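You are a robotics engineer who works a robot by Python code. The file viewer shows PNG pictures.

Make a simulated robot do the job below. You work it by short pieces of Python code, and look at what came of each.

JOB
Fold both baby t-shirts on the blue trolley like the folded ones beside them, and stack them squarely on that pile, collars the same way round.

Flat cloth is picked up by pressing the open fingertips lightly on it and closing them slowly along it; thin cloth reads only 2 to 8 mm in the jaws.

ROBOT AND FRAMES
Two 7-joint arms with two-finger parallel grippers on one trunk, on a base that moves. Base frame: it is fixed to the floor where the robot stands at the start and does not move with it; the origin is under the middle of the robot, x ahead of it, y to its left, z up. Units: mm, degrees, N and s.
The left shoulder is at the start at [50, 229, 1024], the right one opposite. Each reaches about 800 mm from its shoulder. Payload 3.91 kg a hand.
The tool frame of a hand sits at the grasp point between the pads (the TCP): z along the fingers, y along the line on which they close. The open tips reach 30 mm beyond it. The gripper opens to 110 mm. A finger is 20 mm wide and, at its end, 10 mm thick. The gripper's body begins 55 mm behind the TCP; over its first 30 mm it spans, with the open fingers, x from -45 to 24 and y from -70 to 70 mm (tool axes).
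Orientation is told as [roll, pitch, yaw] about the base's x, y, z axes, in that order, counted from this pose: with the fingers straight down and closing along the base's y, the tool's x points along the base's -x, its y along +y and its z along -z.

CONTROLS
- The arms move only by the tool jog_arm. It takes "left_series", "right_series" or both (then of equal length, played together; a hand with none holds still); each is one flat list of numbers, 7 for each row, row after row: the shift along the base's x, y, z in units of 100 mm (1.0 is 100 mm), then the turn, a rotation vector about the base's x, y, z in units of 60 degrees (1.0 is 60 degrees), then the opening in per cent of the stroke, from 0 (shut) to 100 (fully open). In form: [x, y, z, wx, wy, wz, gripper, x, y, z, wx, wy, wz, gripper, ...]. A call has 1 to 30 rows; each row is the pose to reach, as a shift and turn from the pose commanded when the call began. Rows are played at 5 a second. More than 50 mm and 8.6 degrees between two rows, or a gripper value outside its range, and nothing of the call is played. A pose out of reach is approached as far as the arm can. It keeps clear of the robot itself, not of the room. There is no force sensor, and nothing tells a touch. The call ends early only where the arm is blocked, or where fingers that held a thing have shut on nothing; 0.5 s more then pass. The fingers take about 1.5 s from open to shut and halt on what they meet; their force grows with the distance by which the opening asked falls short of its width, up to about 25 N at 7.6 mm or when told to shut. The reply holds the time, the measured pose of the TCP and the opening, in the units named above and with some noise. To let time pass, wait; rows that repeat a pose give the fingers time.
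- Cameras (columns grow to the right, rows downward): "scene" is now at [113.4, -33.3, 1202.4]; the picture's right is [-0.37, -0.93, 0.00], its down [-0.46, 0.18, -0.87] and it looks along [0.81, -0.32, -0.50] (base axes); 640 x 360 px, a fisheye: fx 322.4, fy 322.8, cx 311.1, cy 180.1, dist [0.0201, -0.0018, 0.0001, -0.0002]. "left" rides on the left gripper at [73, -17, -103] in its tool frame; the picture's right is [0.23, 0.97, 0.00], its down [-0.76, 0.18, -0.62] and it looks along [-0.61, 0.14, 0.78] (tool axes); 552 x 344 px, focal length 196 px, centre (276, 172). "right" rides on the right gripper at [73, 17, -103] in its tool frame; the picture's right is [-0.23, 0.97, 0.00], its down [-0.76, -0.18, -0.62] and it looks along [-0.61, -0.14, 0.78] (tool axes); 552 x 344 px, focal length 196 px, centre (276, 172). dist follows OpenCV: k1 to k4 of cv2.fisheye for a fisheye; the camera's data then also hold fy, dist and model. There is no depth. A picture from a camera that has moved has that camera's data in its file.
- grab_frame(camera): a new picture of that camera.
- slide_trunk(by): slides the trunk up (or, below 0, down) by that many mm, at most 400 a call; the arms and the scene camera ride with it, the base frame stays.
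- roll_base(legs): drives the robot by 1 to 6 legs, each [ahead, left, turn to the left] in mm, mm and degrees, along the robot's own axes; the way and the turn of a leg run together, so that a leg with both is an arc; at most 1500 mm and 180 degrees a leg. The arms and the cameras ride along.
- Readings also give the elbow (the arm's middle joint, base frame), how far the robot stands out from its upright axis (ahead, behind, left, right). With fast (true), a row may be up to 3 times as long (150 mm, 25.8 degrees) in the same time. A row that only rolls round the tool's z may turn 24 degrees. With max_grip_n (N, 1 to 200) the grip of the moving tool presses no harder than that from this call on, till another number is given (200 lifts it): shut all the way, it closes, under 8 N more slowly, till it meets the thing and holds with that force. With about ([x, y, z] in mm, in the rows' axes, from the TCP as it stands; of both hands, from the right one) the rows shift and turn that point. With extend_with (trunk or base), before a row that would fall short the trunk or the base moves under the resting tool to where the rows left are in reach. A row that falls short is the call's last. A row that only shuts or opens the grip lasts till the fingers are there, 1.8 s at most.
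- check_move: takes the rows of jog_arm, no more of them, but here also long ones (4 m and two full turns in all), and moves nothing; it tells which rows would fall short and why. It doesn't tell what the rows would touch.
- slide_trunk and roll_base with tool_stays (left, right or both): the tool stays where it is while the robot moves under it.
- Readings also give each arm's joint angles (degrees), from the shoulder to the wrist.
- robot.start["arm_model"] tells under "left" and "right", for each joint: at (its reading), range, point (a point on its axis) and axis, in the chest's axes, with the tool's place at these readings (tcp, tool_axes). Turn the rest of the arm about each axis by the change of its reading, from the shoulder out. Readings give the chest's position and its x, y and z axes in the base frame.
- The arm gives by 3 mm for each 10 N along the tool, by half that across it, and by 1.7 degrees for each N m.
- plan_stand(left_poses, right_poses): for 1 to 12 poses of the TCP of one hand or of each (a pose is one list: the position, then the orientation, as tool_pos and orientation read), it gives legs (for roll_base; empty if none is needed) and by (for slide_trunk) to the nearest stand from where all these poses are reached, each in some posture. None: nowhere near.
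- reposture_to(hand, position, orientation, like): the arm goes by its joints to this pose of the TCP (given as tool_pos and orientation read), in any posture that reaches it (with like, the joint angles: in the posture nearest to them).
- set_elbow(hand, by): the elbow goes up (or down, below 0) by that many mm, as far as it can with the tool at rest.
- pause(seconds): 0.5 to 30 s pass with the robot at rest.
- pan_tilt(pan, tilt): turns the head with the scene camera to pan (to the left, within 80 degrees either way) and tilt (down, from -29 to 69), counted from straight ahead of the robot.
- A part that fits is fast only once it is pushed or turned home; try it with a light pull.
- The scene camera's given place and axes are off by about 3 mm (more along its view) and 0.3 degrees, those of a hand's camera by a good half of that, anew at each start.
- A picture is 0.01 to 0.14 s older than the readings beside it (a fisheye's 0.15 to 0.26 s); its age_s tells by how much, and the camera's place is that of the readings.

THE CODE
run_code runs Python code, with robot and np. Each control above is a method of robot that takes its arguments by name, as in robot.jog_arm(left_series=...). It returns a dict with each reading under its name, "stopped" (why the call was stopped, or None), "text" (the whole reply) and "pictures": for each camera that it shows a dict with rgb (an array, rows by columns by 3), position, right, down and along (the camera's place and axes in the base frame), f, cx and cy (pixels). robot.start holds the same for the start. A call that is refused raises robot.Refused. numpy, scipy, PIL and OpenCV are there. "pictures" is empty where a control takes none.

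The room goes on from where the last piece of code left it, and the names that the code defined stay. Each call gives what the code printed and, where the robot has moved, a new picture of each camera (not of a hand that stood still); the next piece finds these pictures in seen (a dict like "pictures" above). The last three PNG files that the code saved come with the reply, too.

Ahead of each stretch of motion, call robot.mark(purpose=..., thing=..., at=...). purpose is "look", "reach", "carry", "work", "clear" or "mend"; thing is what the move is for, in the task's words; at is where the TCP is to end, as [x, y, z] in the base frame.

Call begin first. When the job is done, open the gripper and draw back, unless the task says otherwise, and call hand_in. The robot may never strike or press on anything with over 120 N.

Request:
begin()

```text
The code runs in /workdir/runs/start0.
t: 0.0
left_tool_pos: [478.3, -11.3, 1074.0]
left_orientation: [0.0, 0.1, -0.4]
left_grip_width: 110.0
left_joint angles: [127.5, 2.6, -105.2, 60.7, 128.8, -98.1, 55.4]
left_elbow: [298.8, 223.9, 1209.1]
right_tool_pos: [294.8, -333.0, 1070.7]
right_orientation: [0.1, 0.0, -0.1]
right_grip_width: 110.0
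right_joint angles: [8.2, 122.4, 22.1, 116.3, -46.9, 99.4, -145.6]
right_elbow: [44.0, -486.9, 1198.1]
trunk travel left (down, up): [-244.0, 259.0]
robot x, y, heading: [-0.1, -0.5, -0.3]
stands out: [530.0, 300.0, 300.0, 560.0]
chest position: [0.0, 0.2, 1024.4]
chest axes: [[1.0, 0.0, 0.0], [0.0, 1.0, 0.0], [0.0, 0.0, 1.0]]
head pan, tilt: [-21.6, 30.0]
at 0 s; pictures: scene, right, left
```

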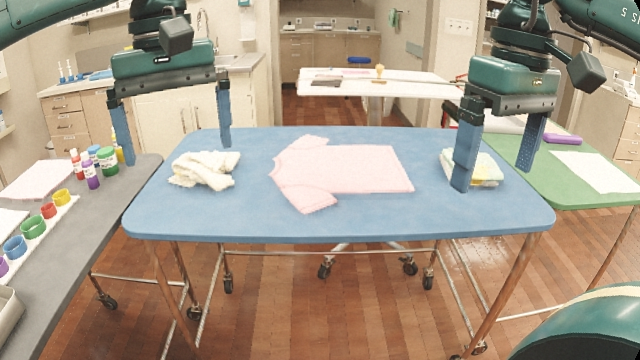

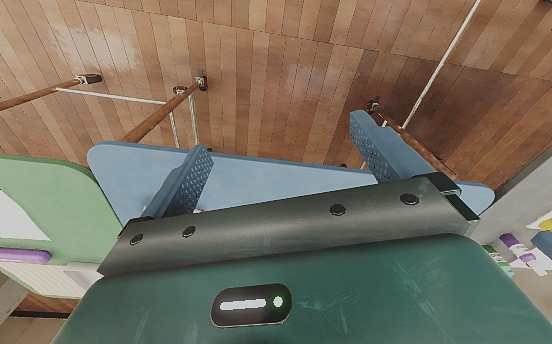

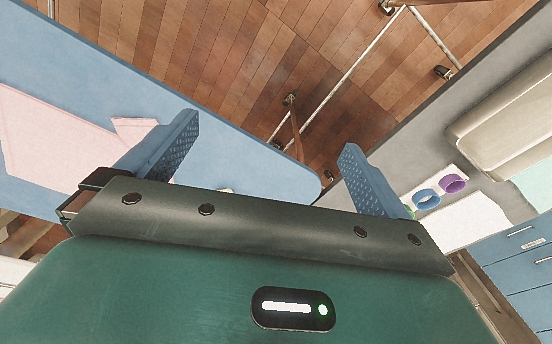

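```python
import json
from PIL import Image
s=robot.start
print(s.keys())
for k,v in s.items():
    if k not in('pictures','text'): print(k,v)
for c,p in s['pictures'].items():
    print(c,{k:v for k,v in p.items() if k!='rgb'})
im=Image.fromarray(s['pictures']['scene']['rgb'])
im.crop((110,100,570,260)).resize((1840,640),Image.LANCZOS).save('a.png')
```

```text
dict_keys(['stopped', 'text', 't', 'left_tool_pos', 'left_orientation', 'left_grip_width', 'left_joint angles', 'left_elbow', 'right_tool_pos', 'right_orientation', 'right_grip_width', 'right_joint angles', 'right_elbow', 'trunk travel left (down, up)', 'robot x, y, heading', 'stands out', 'chest position', 'chest axes', 'head pan, tilt', 'pictures', 'arm_model'])
stopped None
t 0.0
left_tool_pos [478.3, -11.3, 1074.0]
left_orientation [0.0, 0.1, -0.4]
left_grip_width 110.0
left_joint angles [127.5, 2.6, -105.2, 60.7, 128.8, -98.1, 55.4]
left_elbow [298.8, 223.9, 1209.1]
right_tool_pos [294.8, -333.0, 1070.7]
right_orientation [0.1, 0.0, -0.1]
right_grip_width 110.0
right_joint angles [8.2, 122.4, 22.1, 116.3, -46.9, 99.4, -145.6]
right_elbow [44.0, -486.9, 1198.1]
trunk travel left (down, up) [-244.0, 259.0]
robot x, y, heading [-0.1, -0.5, -0.3]
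stands out [530.0, 300.0, 300.0, 560.0]
chest position [0.0, 0.2, 1024.4]
chest axes [[1.0, 0.0, 0.0], [0.0, 1.0, 0.0], [0.0, 0.0, 1.0]]
head pan, tilt [-21.6, 30.0]
arm_model {'left': {'at': [127.53, 2.61, -105.16, 60.65, 128.77, -98.13, 55.38], 'range': [[-66.0, 170.0], [-23.0, 147.0], [-147.0, 147.0], [2.0, 144.0], [-164.0, 164.0], [-115.0, 115.0], [-172.0, 172.0]], 'point': [[50.0, 164.6, 0.0], [50.0, 229.0, 0.0], [123.7, 233.2, 56.6], [299.5, 223.8, 185.0], [364.9, 155.6, 211.0], [478.6, -11.3, 239.7], [478.5, -11.4, 184.7]], 'axis': [[0.0, -1.0, 0.0], [-0.6092, 0.0, 0.793], [-0.7922, -0.0456, -0.6086], [0.5786, 0.2612, -0.7727], [-0.5575, 0.8181, -0.1409], [-0.8265, -0.563, 0.0012], [0.0013, 0.0002, 1.0]], 'slides': [False, False, False, False, False, False, False], 'tcp': [478.4, -11.4, 49.7], 'tool_axes': [[-1.0, 0.0062, 0.0013], [0.0062, 1.0, -0.0002], [-0.0013, -0.0002, -1.0]]}, 'right': {'at': [8.17, 122.38, 22.15, 116.33, -46.86, 99.42, -145.56], 'range': [[-66.0, 170.0], [-23.0, 147.0], [-147.0, 147.0], [2.0, 144.0], [-164.0, 164.0], [-115.0, 115.0], [-172.0, 172.0]], 'point': [[50.0, -164.6, 0.0], [50.0, -229.0, 0.0], [42.9, -307.5, 49.3], [43.9, -486.8, 173.2], [128.5, -446.8, 202.6], [294.7, -333.5, 236.3], [294.7, -333.3, 181.3]], 'axis': [[0.0, -1.0, 0.0], [-0.9899, 0.0, -0.142], [-0.0761, -0.8446, 0.53], [-0.4843, 0.496, 0.7208], [0.8149, 0.5555, 0.1653], [-0.5635, 0.8261, 0.0017], [0.0004, 0.0023, -1.0]], 'slides': [False, False, False, False, False, False, False], 'tcp': [294.8, -333.0, 46.3], 'tool_axes': [[-1.0, 0.0024, -0.0004], [0.0024, 1.0, 0.0023], [0.0004, 0.0023, -1.0]]}}
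scene {'position': array([ 113.4,  -33.3, 1202.4]), 'right': array([-0.3674, -0.9301,  0.    ]), 'down': array([-0.4644,  0.1834, -0.8665]), 'along': array([ 0.8059, -0.3183, -0.4993]), 'f': 322.4, 'cx': 311.1, 'cy': 180.1, 'fy': 322.8, 'dist': array([ 0.0201, -0.0018,  0.0001, -0.0002]), 'model': 'fisheye', 'age_s': 0.223}
right {'position': array([ 221.5, -316.9, 1174.7]), 'right': array([0.2293, 0.9734, 0.0011]), 'down': array([ 0.7608, -0.1799,  0.6236]), 'along': array([ 0.6072, -0.1422, -0.7818]), 'f': 196.0, 'cx': 276.0, 'cy': 172.0, 'age_s': 0.103}
left {'position': array([ 404.4,  -27. , 1177.2]), 'right': array([-0.2217,  0.9751, -0.0014]), 'down': array([0.7632, 0.1744, 0.6221]), 'along': array([ 0.6068,  0.1369, -0.7829]), 'f': 196.0, 'cx': 276.0, 'cy': 172.0, 'age_s': 0.104}
at 0 s; pictures: a.png
```

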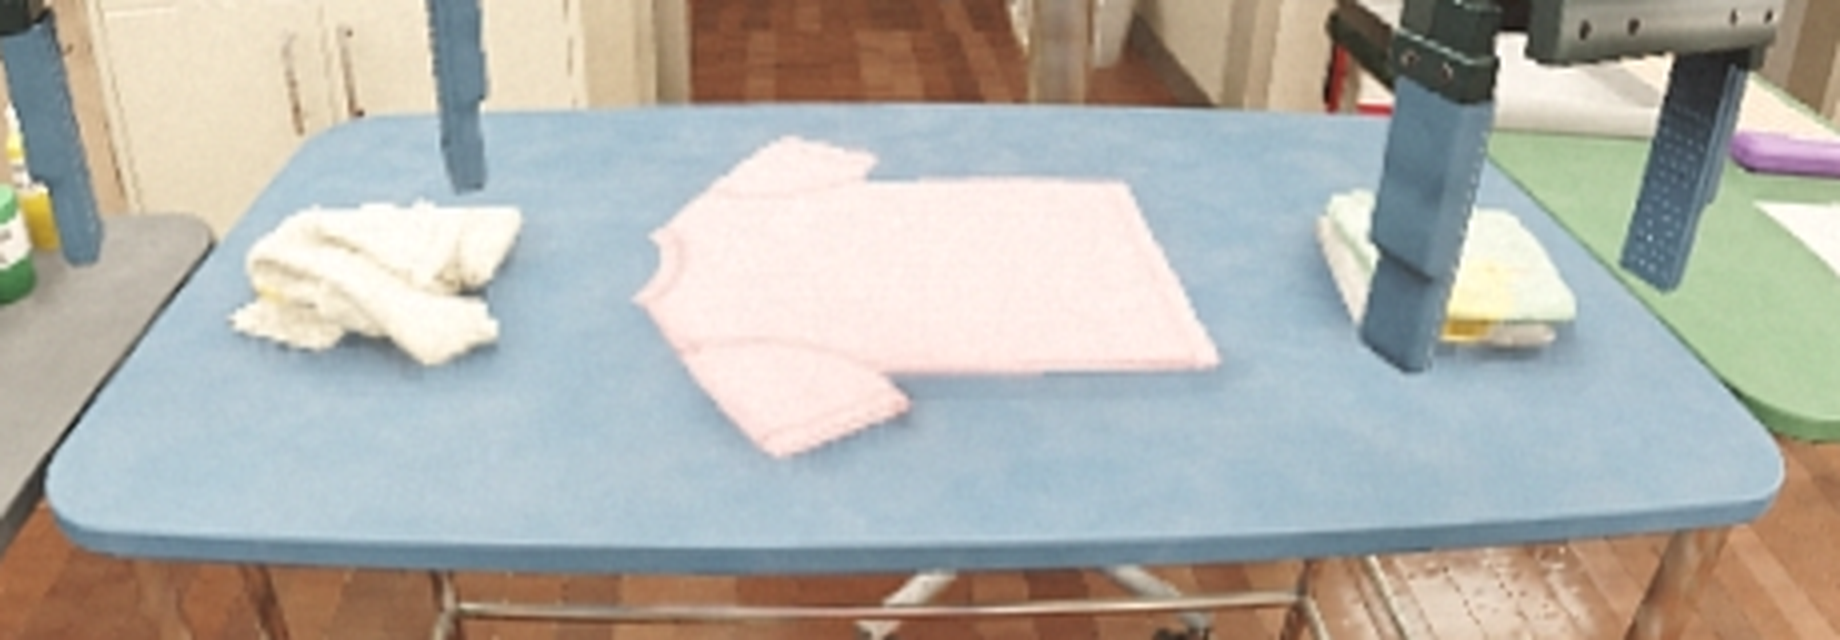

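```python
import cv2
from PIL import Image, ImageDraw
def ray(p,u,v):
    if p.get('model')=='fisheye':
        K=np.array([[p['f'],0,p['cx']],[0,p['fy'],p['cy']],[0,0,1.]])
        x=(u-p['cx'])/p['f']; y=(v-p['cy'])/p['fy']
        td=np.hypot(x,y); t=td; k=p['dist']
        for _ in range(10):
            t=td/(1+k[0]*t**2+k[1]*t**4+k[2]*t**6+k[3]*t**8)
        s=np.sin(t)/max(td,1e-9)
        d=np.array(p['right'])*x*s+np.array(p['down'])*y*s+np.array(p['along'])*np.cos(t)
    else:
        d=np.array(p['right'])*(u-p['cx'])/p['f']+np.array(p['down'])*(v-p['cy'])/p['f']+np.array(p['along'])
    return np.array(p['position'],float),d/np.linalg.norm(d)
def onz(p,u,v,z):
    o,d=ray(p,u,v); return o+d*(z-o[2])/d[2]
def proj(p,P):
    P=np.asarray(P,float)-np.array(p['position'])
    x=P@np.array(p['right']);y=P@np.array(p['down']);z=P@np.array(p['along'])
    if p.get('model')=='fisheye':
        r=np.hypot(x,y);t=np.arctan2(r,z);k=p['dist']
        td=t*(1+k[0]*t**2+k[1]*t**4+k[2]*t**6+k[3]*t**8)
        s=td/np.maximum(r,1e-9)
        return np.stack([p['cx']+p['f']*x*s,p['cy']+p['fy']*y*s],-1)
    z=np.where(z>1,z,np.nan)
    return np.stack([p['cx']+p['f']*x/z,p['cy']+p['f']*y/z],-1)
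def tri(obs):
    A=np.zeros((3,3));b=np.zeros(3);R=[]
    for p,u,v in obs:
        o,d=ray(p,u,v);M=np.eye(3)-np.outer(d,d);A+=M;b+=M@o;R.append((o,M))
    X=np.linalg.solve(A,b)
    return X,[float(np.linalg.norm(M@(X-o))) for o,M in R]
def zoom(p,box,s,name,grid=20):
    rgb=p['rgb'] if isinstance(p,dict) else p
    im=Image.fromarray(rgb).crop(box); im=im.resize((int(im.width*s),int(im.height*s)),Image.BICUBIC)
    if grid:
        d=ImageDraw.Draw(im)
        for u in range((box[0]//grid+1)*grid,box[2],grid):
            x=(u-box[0]+.5)*s; d.line([x,0,x,8],fill=(255,0,0)); d.text((x+2,8),str(u),fill=(255,0,0))
        for v in range((box[1]//grid+1)*grid,box[3],grid):
            y=(v-box[1]+.5)*s; d.line([0,y,8,y],fill=(255,0,0)); d.text((10,y-4),str(v),fill=(255,0,0))
    im.save(name)
P0=robot.start['pictures']
zoom(P0['left'],(0,0,340,240),4,'a.png')
zoom(P0['right'],(0,120,552,260),3,'b.png')
zoom(P0['scene'],(110,110,350,250),6,'c.png')
```

```text
at 0 s; pictures: a.png, b.png, c.png
```

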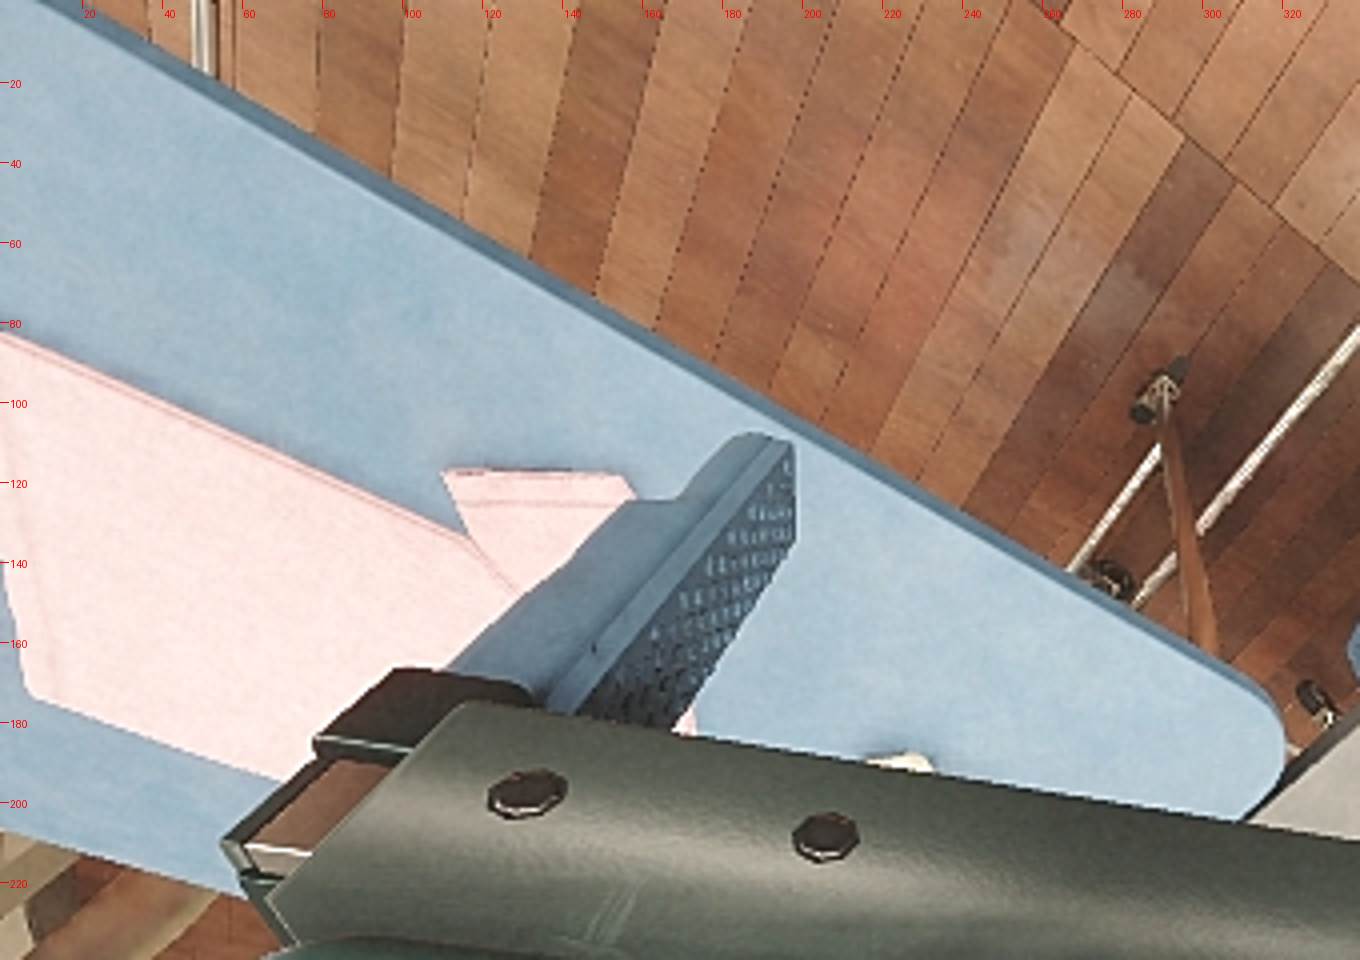

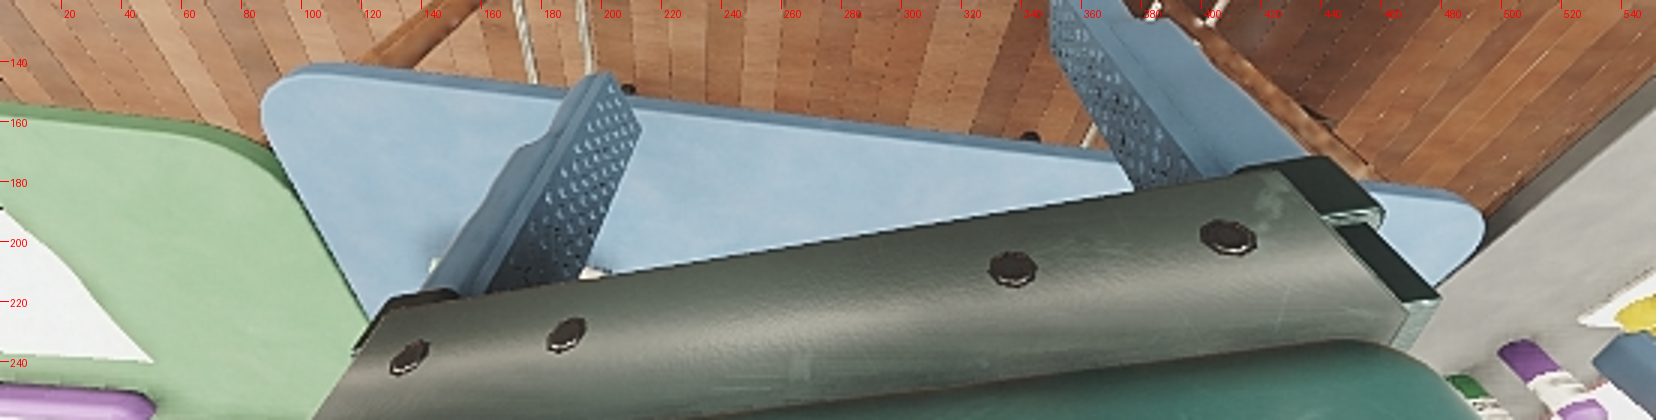

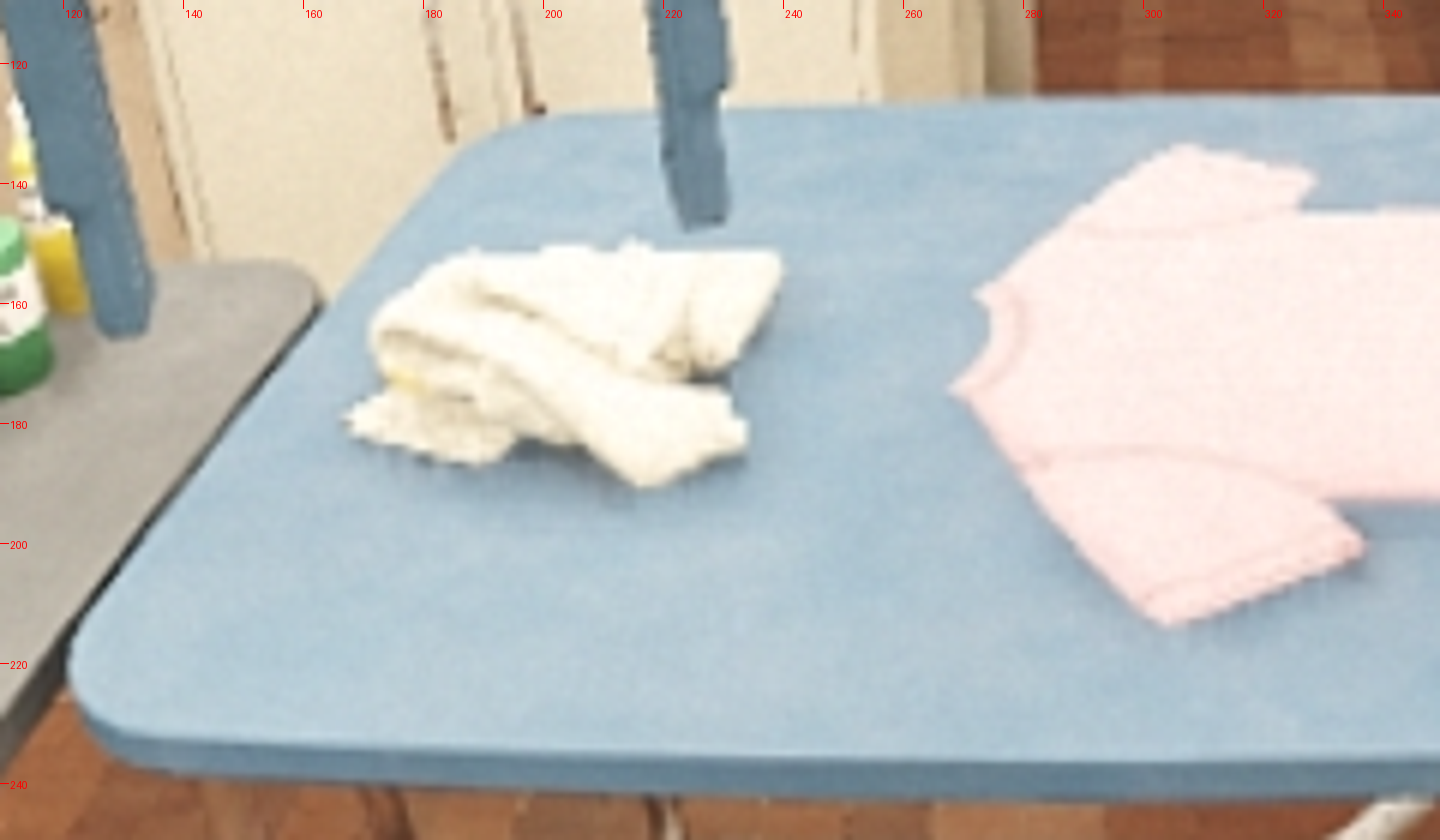

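```python
S=P0['scene'];L=P0['left']
for a,b in [((336.5,200.5),(109.3,116.8)),((304,213.5),(154,118)),((329.5,192.5),(116,134.5)),((391.7,145.7),(6.5,173.5))]:
    print(tri([(S,*a),(L,*b)]))
```

```text
(array([ 609.93679778, -287.82986216,  836.15638918]), [2.7475137328009462, 2.7475137328009724])
(array([ 597.01765268, -211.56938741,  831.83434906]), [2.739958152172789, 2.739958152172807])
(array([ 649.00497377, -289.40605756,  832.09854143]), [2.301064932265369, 2.3010649322654744])
(array([ 812.64383629, -561.96192607,  831.51825172]), [0.3139923438712988, 0.3139923438713154])
at 0 s; pictures: none, as the robot has not moved
```

```python
def top(p,z,xr,yr,res=1.0,name=None,grid=50,ang=0,org=(0,0),ret=False):
    # image: up=+x', left=+y' in frame turned by ang about org
    xs=np.arange(xr[1],xr[0],-res); ys=np.arange(yr[1],yr[0],-res)
    X,Y=np.meshgrid(xs,ys,indexing='ij')
    c,s=np.cos(np.radians(ang)),np.sin(np.radians(ang))
    P=np.stack([org[0]+c*X-s*Y,org[1]+s*X+c*Y,np.full_like(X,z,dtype=float)],-1)
    uv=np.nan_to_num(proj(p,P),nan=-100).astype(np.float32)
    out=cv2.remap(p['rgb'],uv[...,0],uv[...,1],cv2.INTER_CUBIC)
    if ret: return out
    im=Image.fromarray(out)
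    if grid:
        d=ImageDraw.Draw(im,'RGBA')
        for x in range(int(np.ceil(xr[0]/grid))*grid,int(xr[1]),grid):
            v=(xr[1]-x)/res; d.line([0,v,im.width,v],fill=(0,0,0,45)); d.text((2,v-11),str(x),fill=(200,0,0,255))
        for y in range(int(np.ceil(yr[0]/grid))*grid,int(yr[1]),grid):
            u=(yr[1]-y)/res; d.line([u,0,u,im.height],fill=(0,0,0,45)); d.text((u+2,2),str(y),fill=(200,0,0,255))
    if name: im.save(name)
    return im
top(S,829,(200,1400),(-1100,500),1.2,'a.png',100)
for uv in [(140,232),(200,234.5),(300,236),(400,234),(500,230),(220,128),(300,125.5),(400,126)]:
    print(uv,onz(S,*uv,829))
```

```text
(140, 232) [649.88258345 116.15976751 829.        ]
(200, 234.5) [603.63871933  -4.53753653 829.        ]
(300, 236) [ 536.4973496  -178.96118918  829.        ]
(400, 234) [ 470.75002436 -350.82905214  829.        ]
(500, 230) [ 389.03047124 -551.58482343  829.        ]
(220, 128) [1156.72141485 -114.41173261  829.        ]
(300, 125.5) [1067.70774688 -370.49887208  829.        ]
(400, 126) [ 949.31117419 -691.28051651  829.        ]
at 0 s; pictures: a.png
```

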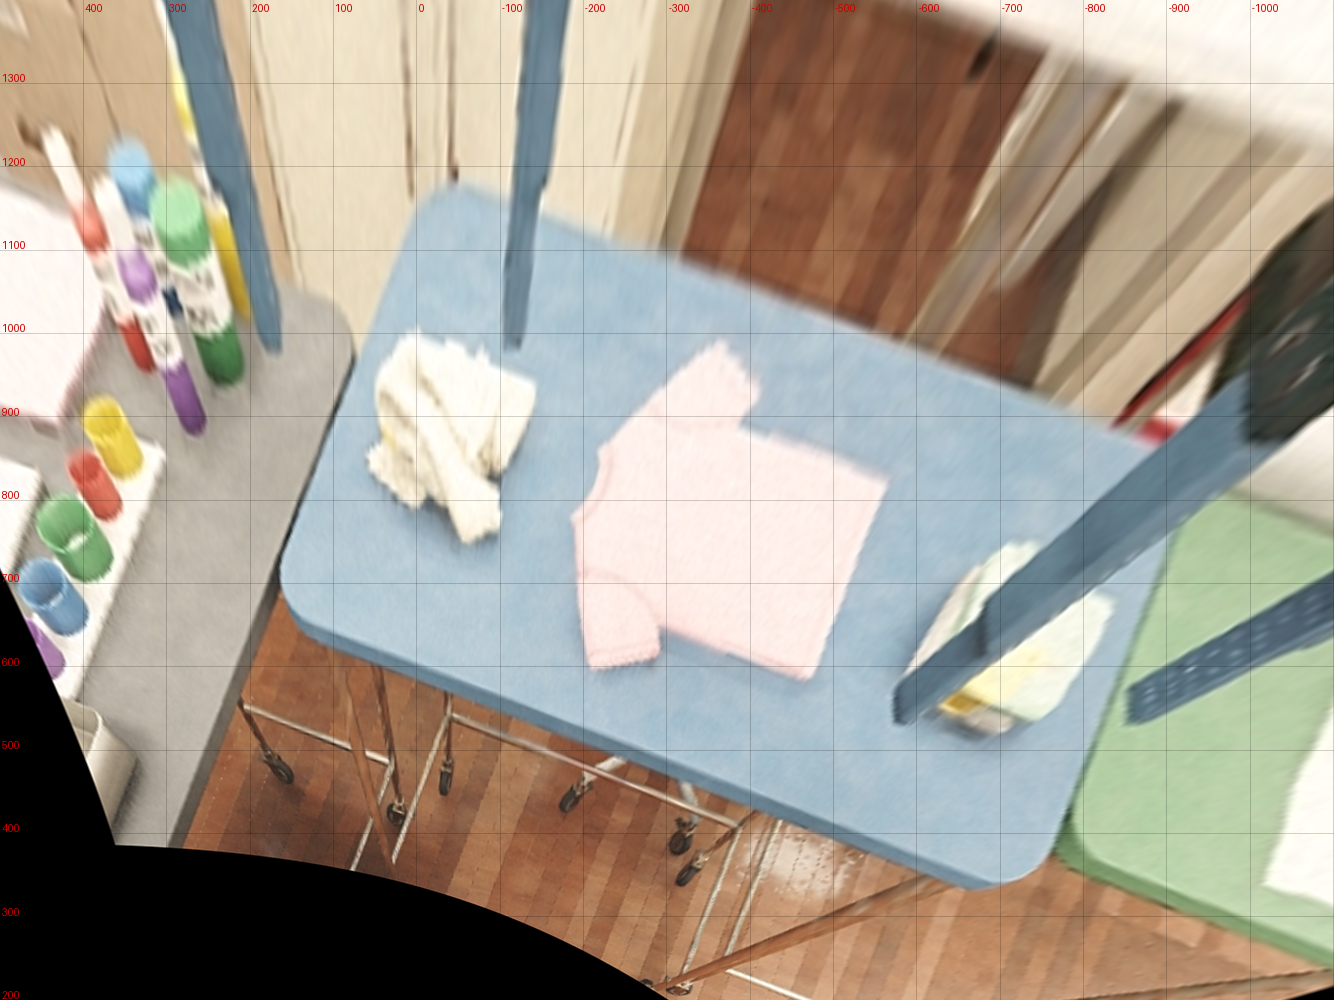

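```python
import time
ANG=-21.3
cA,sA=np.cos(np.radians(ANG)),np.sin(np.radians(ANG))
def W(u,v,z=None):
    x,y=cA*u-sA*v,sA*u+cA*v
    return np.array([x,y]) if z is None else np.array([x,y,z])
def T(P):
    P=np.asarray(P,float);Q=P.copy()
    Q[...,0]=cA*P[...,0]+sA*P[...,1];Q[...,1]=-sA*P[...,0]+cA*P[...,1];return Q
top(S,829,(500,1200),(-650,500),0.8,'a.png',50,ANG)
for pit in (0,-25,-40):
    r=robot.plan_stand(left_poses=[list(W(1000,20,860))+[0,pit,ANG],list(W(650,20,860))+[0,0,ANG]],right_poses=[list(W(950,-210,860))+[0,pit,ANG],list(W(700,-210,860))+[0,0,ANG]])
    print(r)
```

```text
{'stopped': None, 'text': 'legs: [[375.0, -150.0, 0.0], [0.0, 0.0, -30.0]]\nby: 0.0', 'legs': [[375.0, -150.0, 0.0], [0.0, 0.0, -30.0]], 'by': 0.0, 'pictures': {}}
{'stopped': None, 'text': 'legs: [[375.0, -150.0, 0.0], [0.0, 0.0, -30.0]]\nby: 0.0', 'legs': [[375.0, -150.0, 0.0], [0.0, 0.0, -30.0]], 'by': 0.0, 'pictures': {}}
{'stopped': None, 'text': 'legs: [[300.0, -300.0, 0.0], [0.0, 0.0, -15.0]]\nby: 0.0', 'legs': [[300.0, -300.0, 0.0], [0.0, 0.0, -15.0]], 'by': 0.0, 'pictures': {}}
at 0 s; pictures: scene, a.png
```

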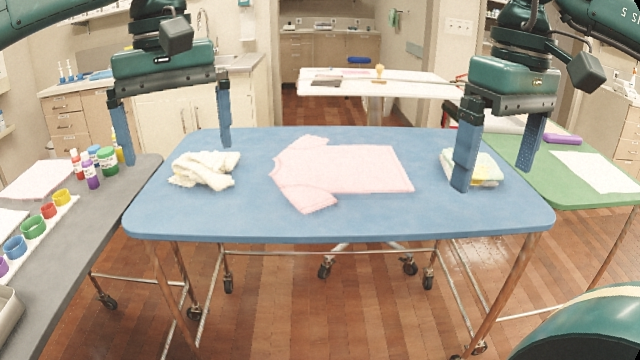

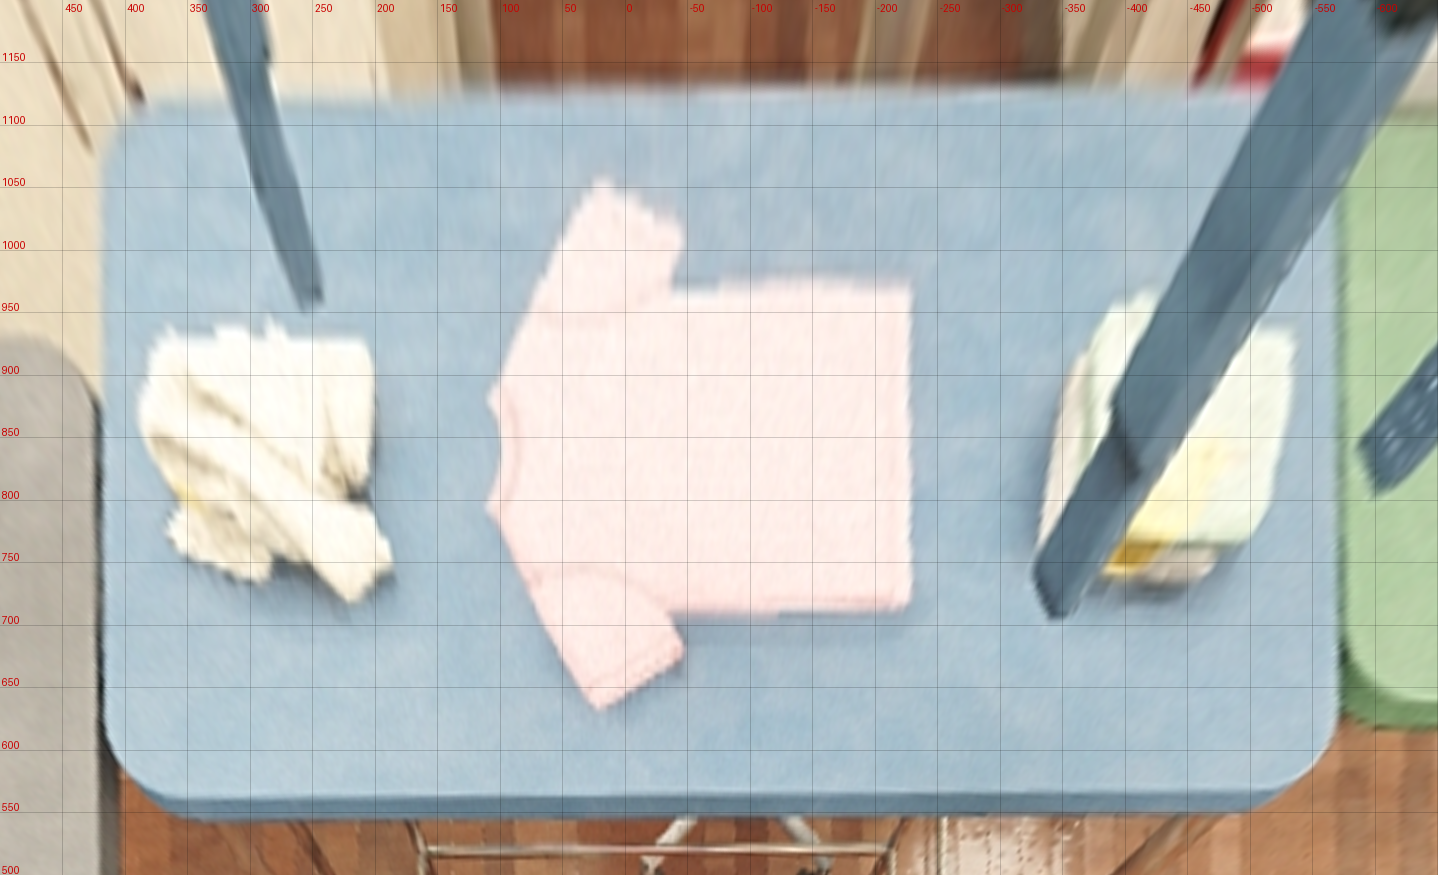

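```python
robot.mark(purpose="look",thing="blue trolley and the floor before it",at=[478,-11,1074])
r=robot.pan_tilt(pan=0,tilt=56)
print(r['text'])
```

```text
t: 1.3
left_tool_pos: [478.3, -11.3, 1074.0]
left_orientation: [0.0, 0.1, -0.4]
left_grip_width: 110.0
left_joint angles: [127.5, 2.6, -105.2, 60.7, 128.8, -98.1, 55.4]
left_elbow: [298.8, 223.9, 1209.1]
right_tool_pos: [294.8, -333.0, 1070.7]
right_orientation: [0.1, 0.0, -0.1]
right_grip_width: 110.0
right_joint angles: [8.2, 122.4, 22.1, 116.3, -46.9, 99.4, -145.6]
right_elbow: [44.0, -486.9, 1198.1]
trunk travel left (down, up): [-244.0, 259.0]
robot x, y, heading: [-0.1, -0.5, -0.3]
stands out: [530.0, 300.0, 300.0, 560.0]
chest position: [0.0, 0.2, 1024.4]
chest axes: [[1.0, 0.0, 0.0], [0.0, 1.0, 0.0], [0.0, 0.0, 1.0]]
head pan, tilt: [0.0, 56.1]
at 1 s; pictures: scene
```

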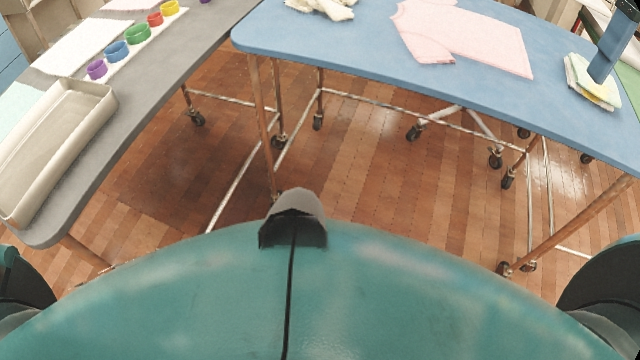

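```python
S1=seen['scene'];print({k:v for k,v in S1.items() if k!='rgb'})
for u in (900,1000,1050,1100,1150,1200,1300):
    r=robot.plan_stand(left_poses=[list(W(u,150,860))+[0,0,ANG]],right_poses=[list(W(u,-300,860))+[0,0,ANG]])
    lg=r.get('legs')
    print(u,r['text'].replace('\n',' '), T(np.array(lg[0][:2])) if lg else None)
for uv in [(280,200),(503,270),(525,265),(507,183),(318,122),(278,140)]:
    print(uv,T(onz(S1,*uv,40)))
```

```text
{'position': array([ 100.3,    0. , 1164.9]), 'right': array([ 0., -1.,  0.]), 'down': array([-0.8297,  0.    , -0.5582]), 'along': array([ 0.5582,  0.    , -0.8297]), 'f': 322.4, 'cx': 311.1, 'cy': 180.1, 'fy': 322.8, 'dist': array([ 0.0201, -0.0018,  0.0001, -0.0002]), 'model': 'fisheye', 'age_s': 0.222}
900 legs: [[375.0, -150.0, 0.0], [0.0, 0.0, -15.0]] by: 0.0 [403.87189492  -3.53447271]
1000 legs: [[375.0, -225.0, 0.0], [0.0, 0.0, -15.0]] by: 0.0 [431.1157372  -73.41131478]
1050 legs: None by: None None
1100 legs: None by: None None
1150 legs: None by: None None
1200 legs: None by: None None
1300 legs: None by: None None
(280, 200) [662.28396274 393.53117324  40.        ]
(503, 270) [ 673.76256762 -563.33908679   40.        ]
(525, 265) [ 725.79591915 -670.58224945   40.        ]
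(507, 183) [1120.2154457  -559.19244421   40.        ]
(318, 122) [1126.16316009  403.2171747    40.        ]
(278, 140) [951.11036615 535.31097155  40.        ]
at 1 s; pictures: scene
```

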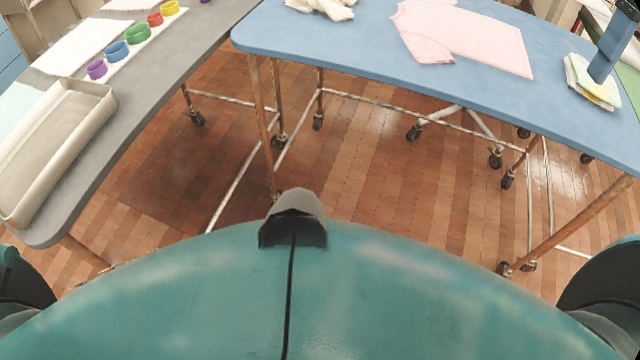

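```python
from scipy.spatial.transform import Rotation as Rot
def R2(a):
    a=np.radians(a);return np.array([[np.cos(a),-np.sin(a)],[np.sin(a),np.cos(a)]])
last=r0=robot.start
def leg_to(u,v,h,st):
    x,y,h0=st['robot x, y, heading'];th=h-h0
    D=W(u,v)-np.array([x,y]); d=R2(-(h0+th/2))@D/np.sinc(th/2/180)
    return [float(d[0]),float(d[1]),float(th)]
lg=leg_to(370,-70,ANG,robot.start);print(lg)
robot.mark(purpose="reach",thing="pink baby t-shirt on the blue trolley",at=list(W(848,-80,1074)))
last=robot.roll_base(legs=[lg]);print(last['text'])
print(T(np.array(last['robot x, y, heading'][:2])))
```

```text
[353.02505467863756, -136.50790603869112, -21.0]
t: 3.9
left_tool_pos: [757.8, -374.7, 1073.8]
left_orientation: [0.0, 0.1, -21.0]
left_grip_width: 110.0
left_joint angles: [127.5, 2.6, -105.2, 60.7, 128.8, -98.1, 55.4]
left_elbow: [673.0, -90.9, 1209.3]
right_tool_pos: [472.6, -610.9, 1070.6]
right_orientation: [0.1, 0.0, -20.8]
right_grip_width: 110.0
right_joint angles: [8.2, 122.4, 22.1, 116.3, -46.9, 99.4, -145.6]
right_elbow: [183.2, -666.1, 1198.1]
trunk travel left (down, up): [-244.0, 259.0]
robot x, y, heading: [313.1, -196.5, -20.5]
stands out: [530.0, 300.0, 300.0, 560.0]
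chest position: [314.0, -195.6, 1024.4]
chest axes: [[0.9359, -0.3524, -0.0004], [0.3524, 0.9359, 0.0], [0.0003, -0.0001, 1.0]]
head pan, tilt: [0.0, 56.1]
[363.09139014 -69.34336596]
at 4 s; pictures: scene, right, left
```

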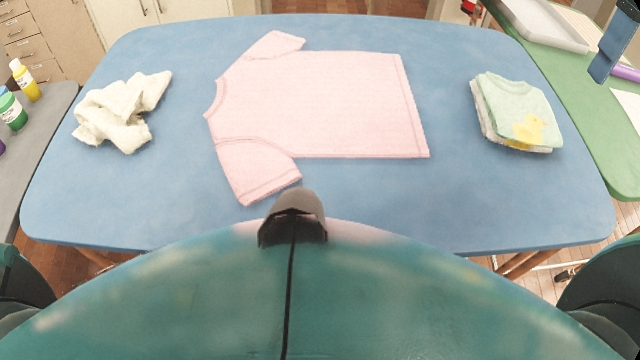

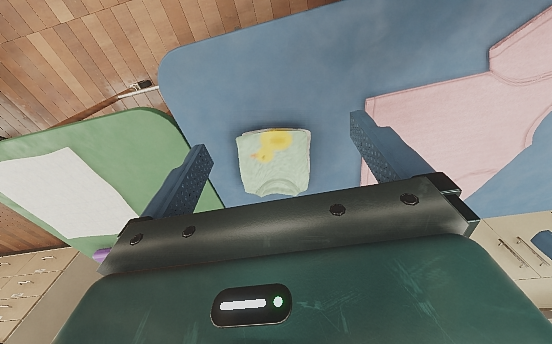

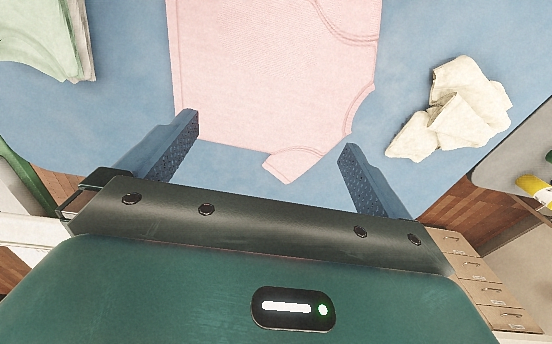

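```python
P1=dict(seen)
zoom(P1['scene'],(450,55,580,165),9,'a.png',10)
zoom(P1['right'],(220,115,330,210),10,'b.png',10)
zoom(P1['left'],(0,0,130,100),9,'c.png',10)
```

```text
at 4 s; pictures: a.png, b.png, c.png
```

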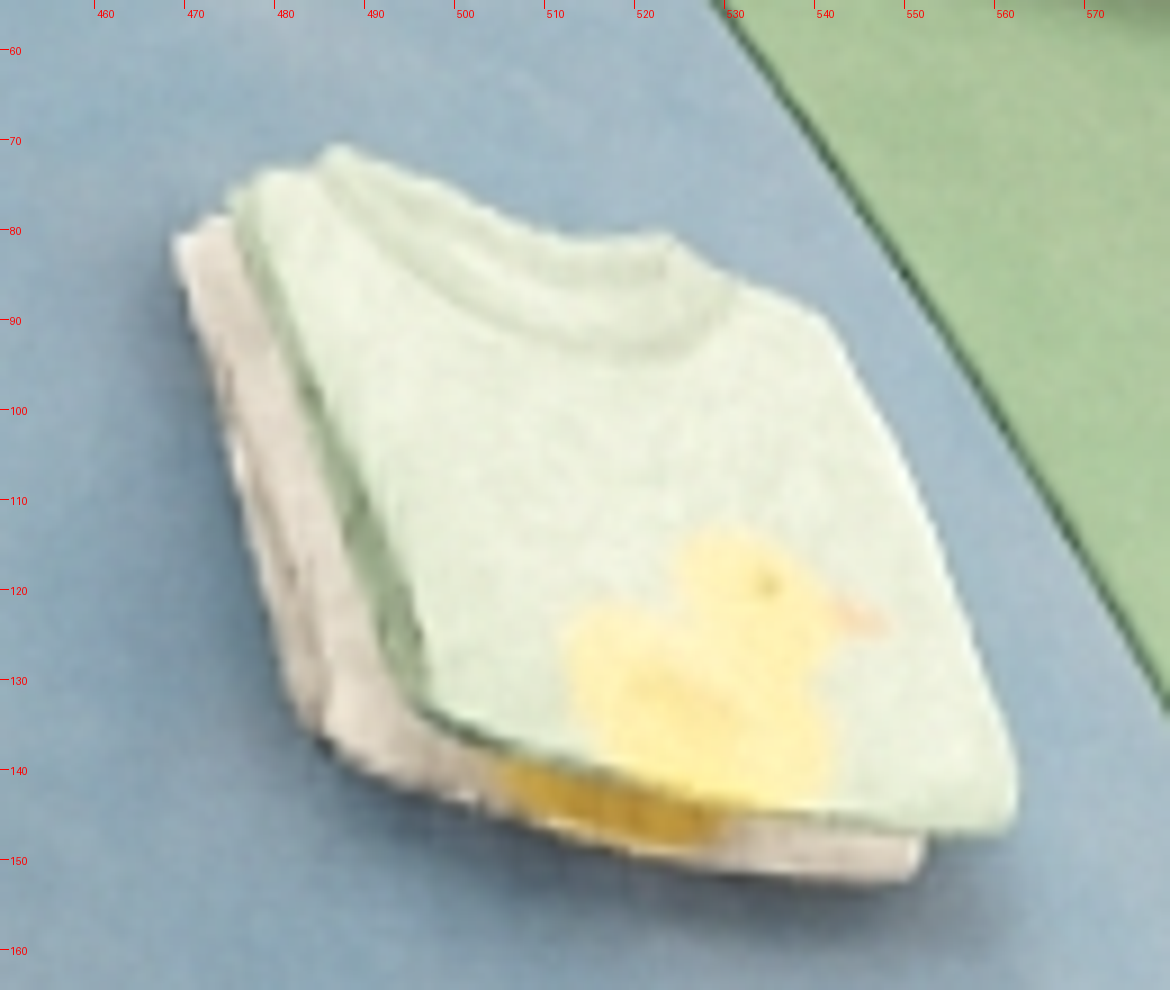

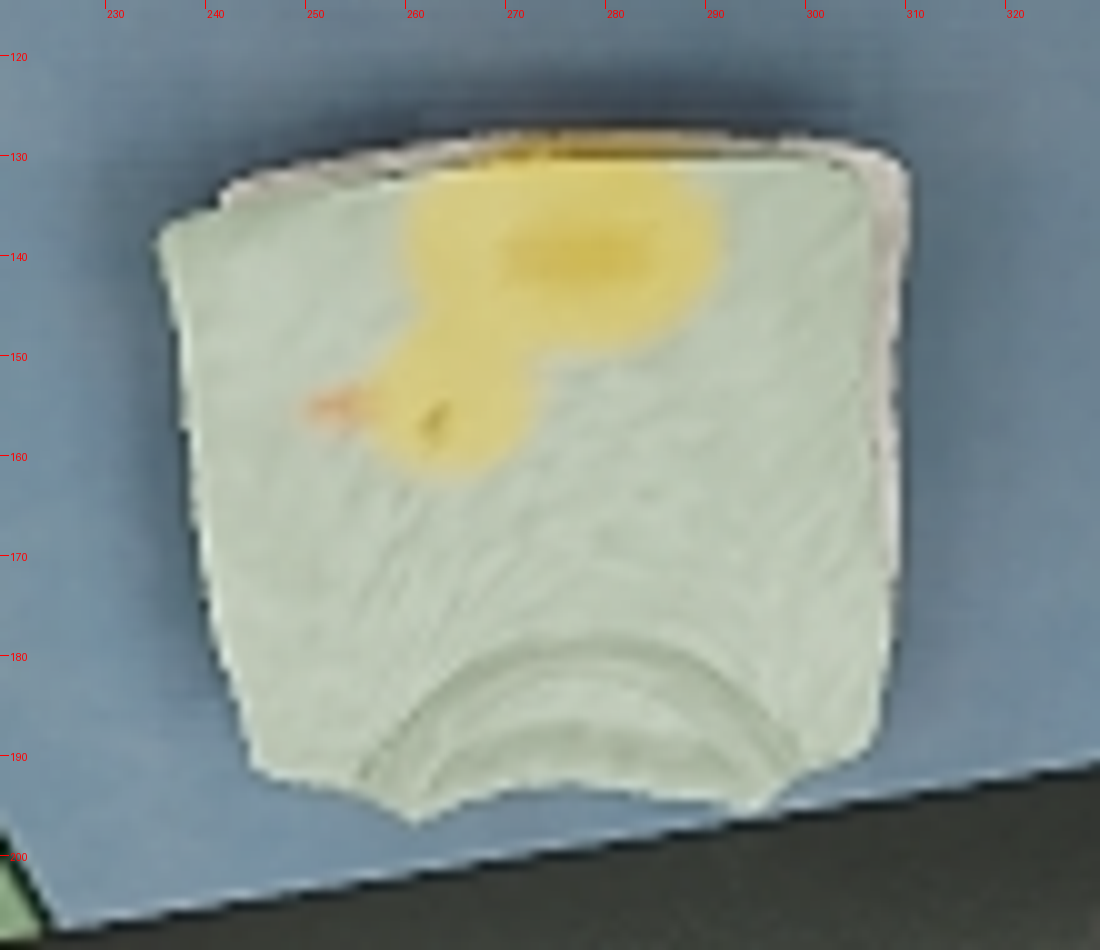

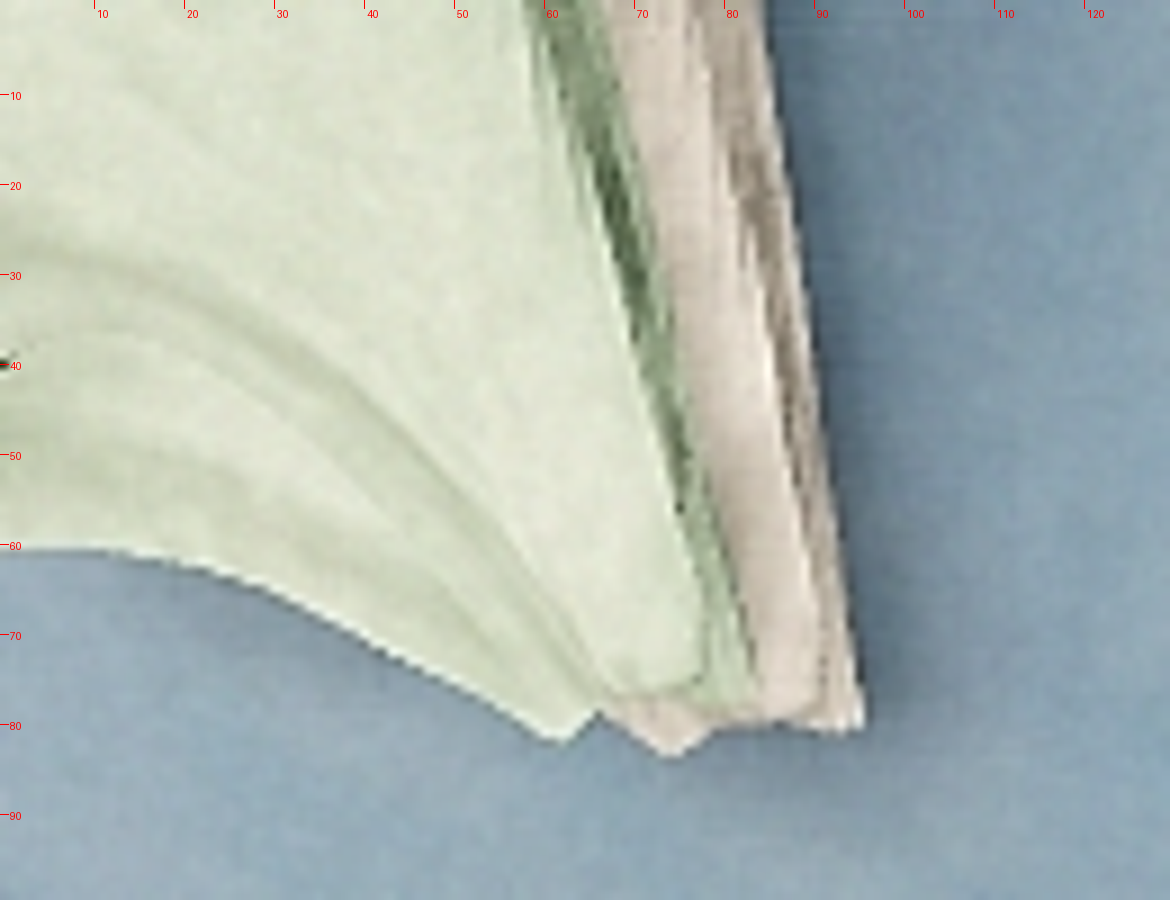

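```python
S=P1['scene'];Rr=P1['right'];L=P1['left']
def tt(name,obs):
    X,e=tri(obs);print(name,T(X).round(1),np.round(e,1));return T(X)
tt('collar L',[(S,487,70.5),(Rr,295,195.5),(L,61.5,82)])
tt('collar R',[(S,523.5,80.3),(Rr,261,196.5)])
tt('eye',[(S,535,119.3),(Rr,263,156.5)])
tt('beak',[(S,548,124.3),(Rr,249.7,155.5)])
tt('near R',[(S,562,146),(Rr,235.3,138)])
tt('near L',[(S,496.5,132.5),(Rr,306,132)])
tt('far R',[(S,541,89.5),(Rr,245,191.5)])
tt('far L',[(S,478.5,74),(Rr,306.5,189),(L,77,75)])
tt('bottom far L',[(S,468.8,81),(L,95.5,80)])
ims=[np.array(top(p,860,(700,980),(-560,-300),0.45,None,20,ANG)) for p in (S,Rr,L)]
Image.fromarray(np.hstack(ims)).save('a.png')
zoom(L,(150,0,390,190),6,'b.png',10)
zoom(S,(190,20,440,215),6,'c.png',10)
```

```text
collar L [ 934.9 -406.5  837.4] [10.1  5.3  5.7]
collar R [ 939.9 -497.7  821.8] [4.9 4.9]
eye [ 816.  -458.2  830.4] [5.3 5.3]
beak [ 806.7 -484.8  831.1] [5.1 5.1]
near R [ 764.2 -502.4  823.7] [5.2 5.2]
near L [ 781.5 -361.6  825.2] [5.2 5.2]
far R [ 913.3 -531.   823.9] [6.1 6.1]
far L [ 916.2 -377.1  839.9] [8.5 4.6 4.9]
bottom far L [ 918.4 -358.5  826. ] [4.9 4.9]
at 4 s; pictures: a.png, b.png, c.png
```

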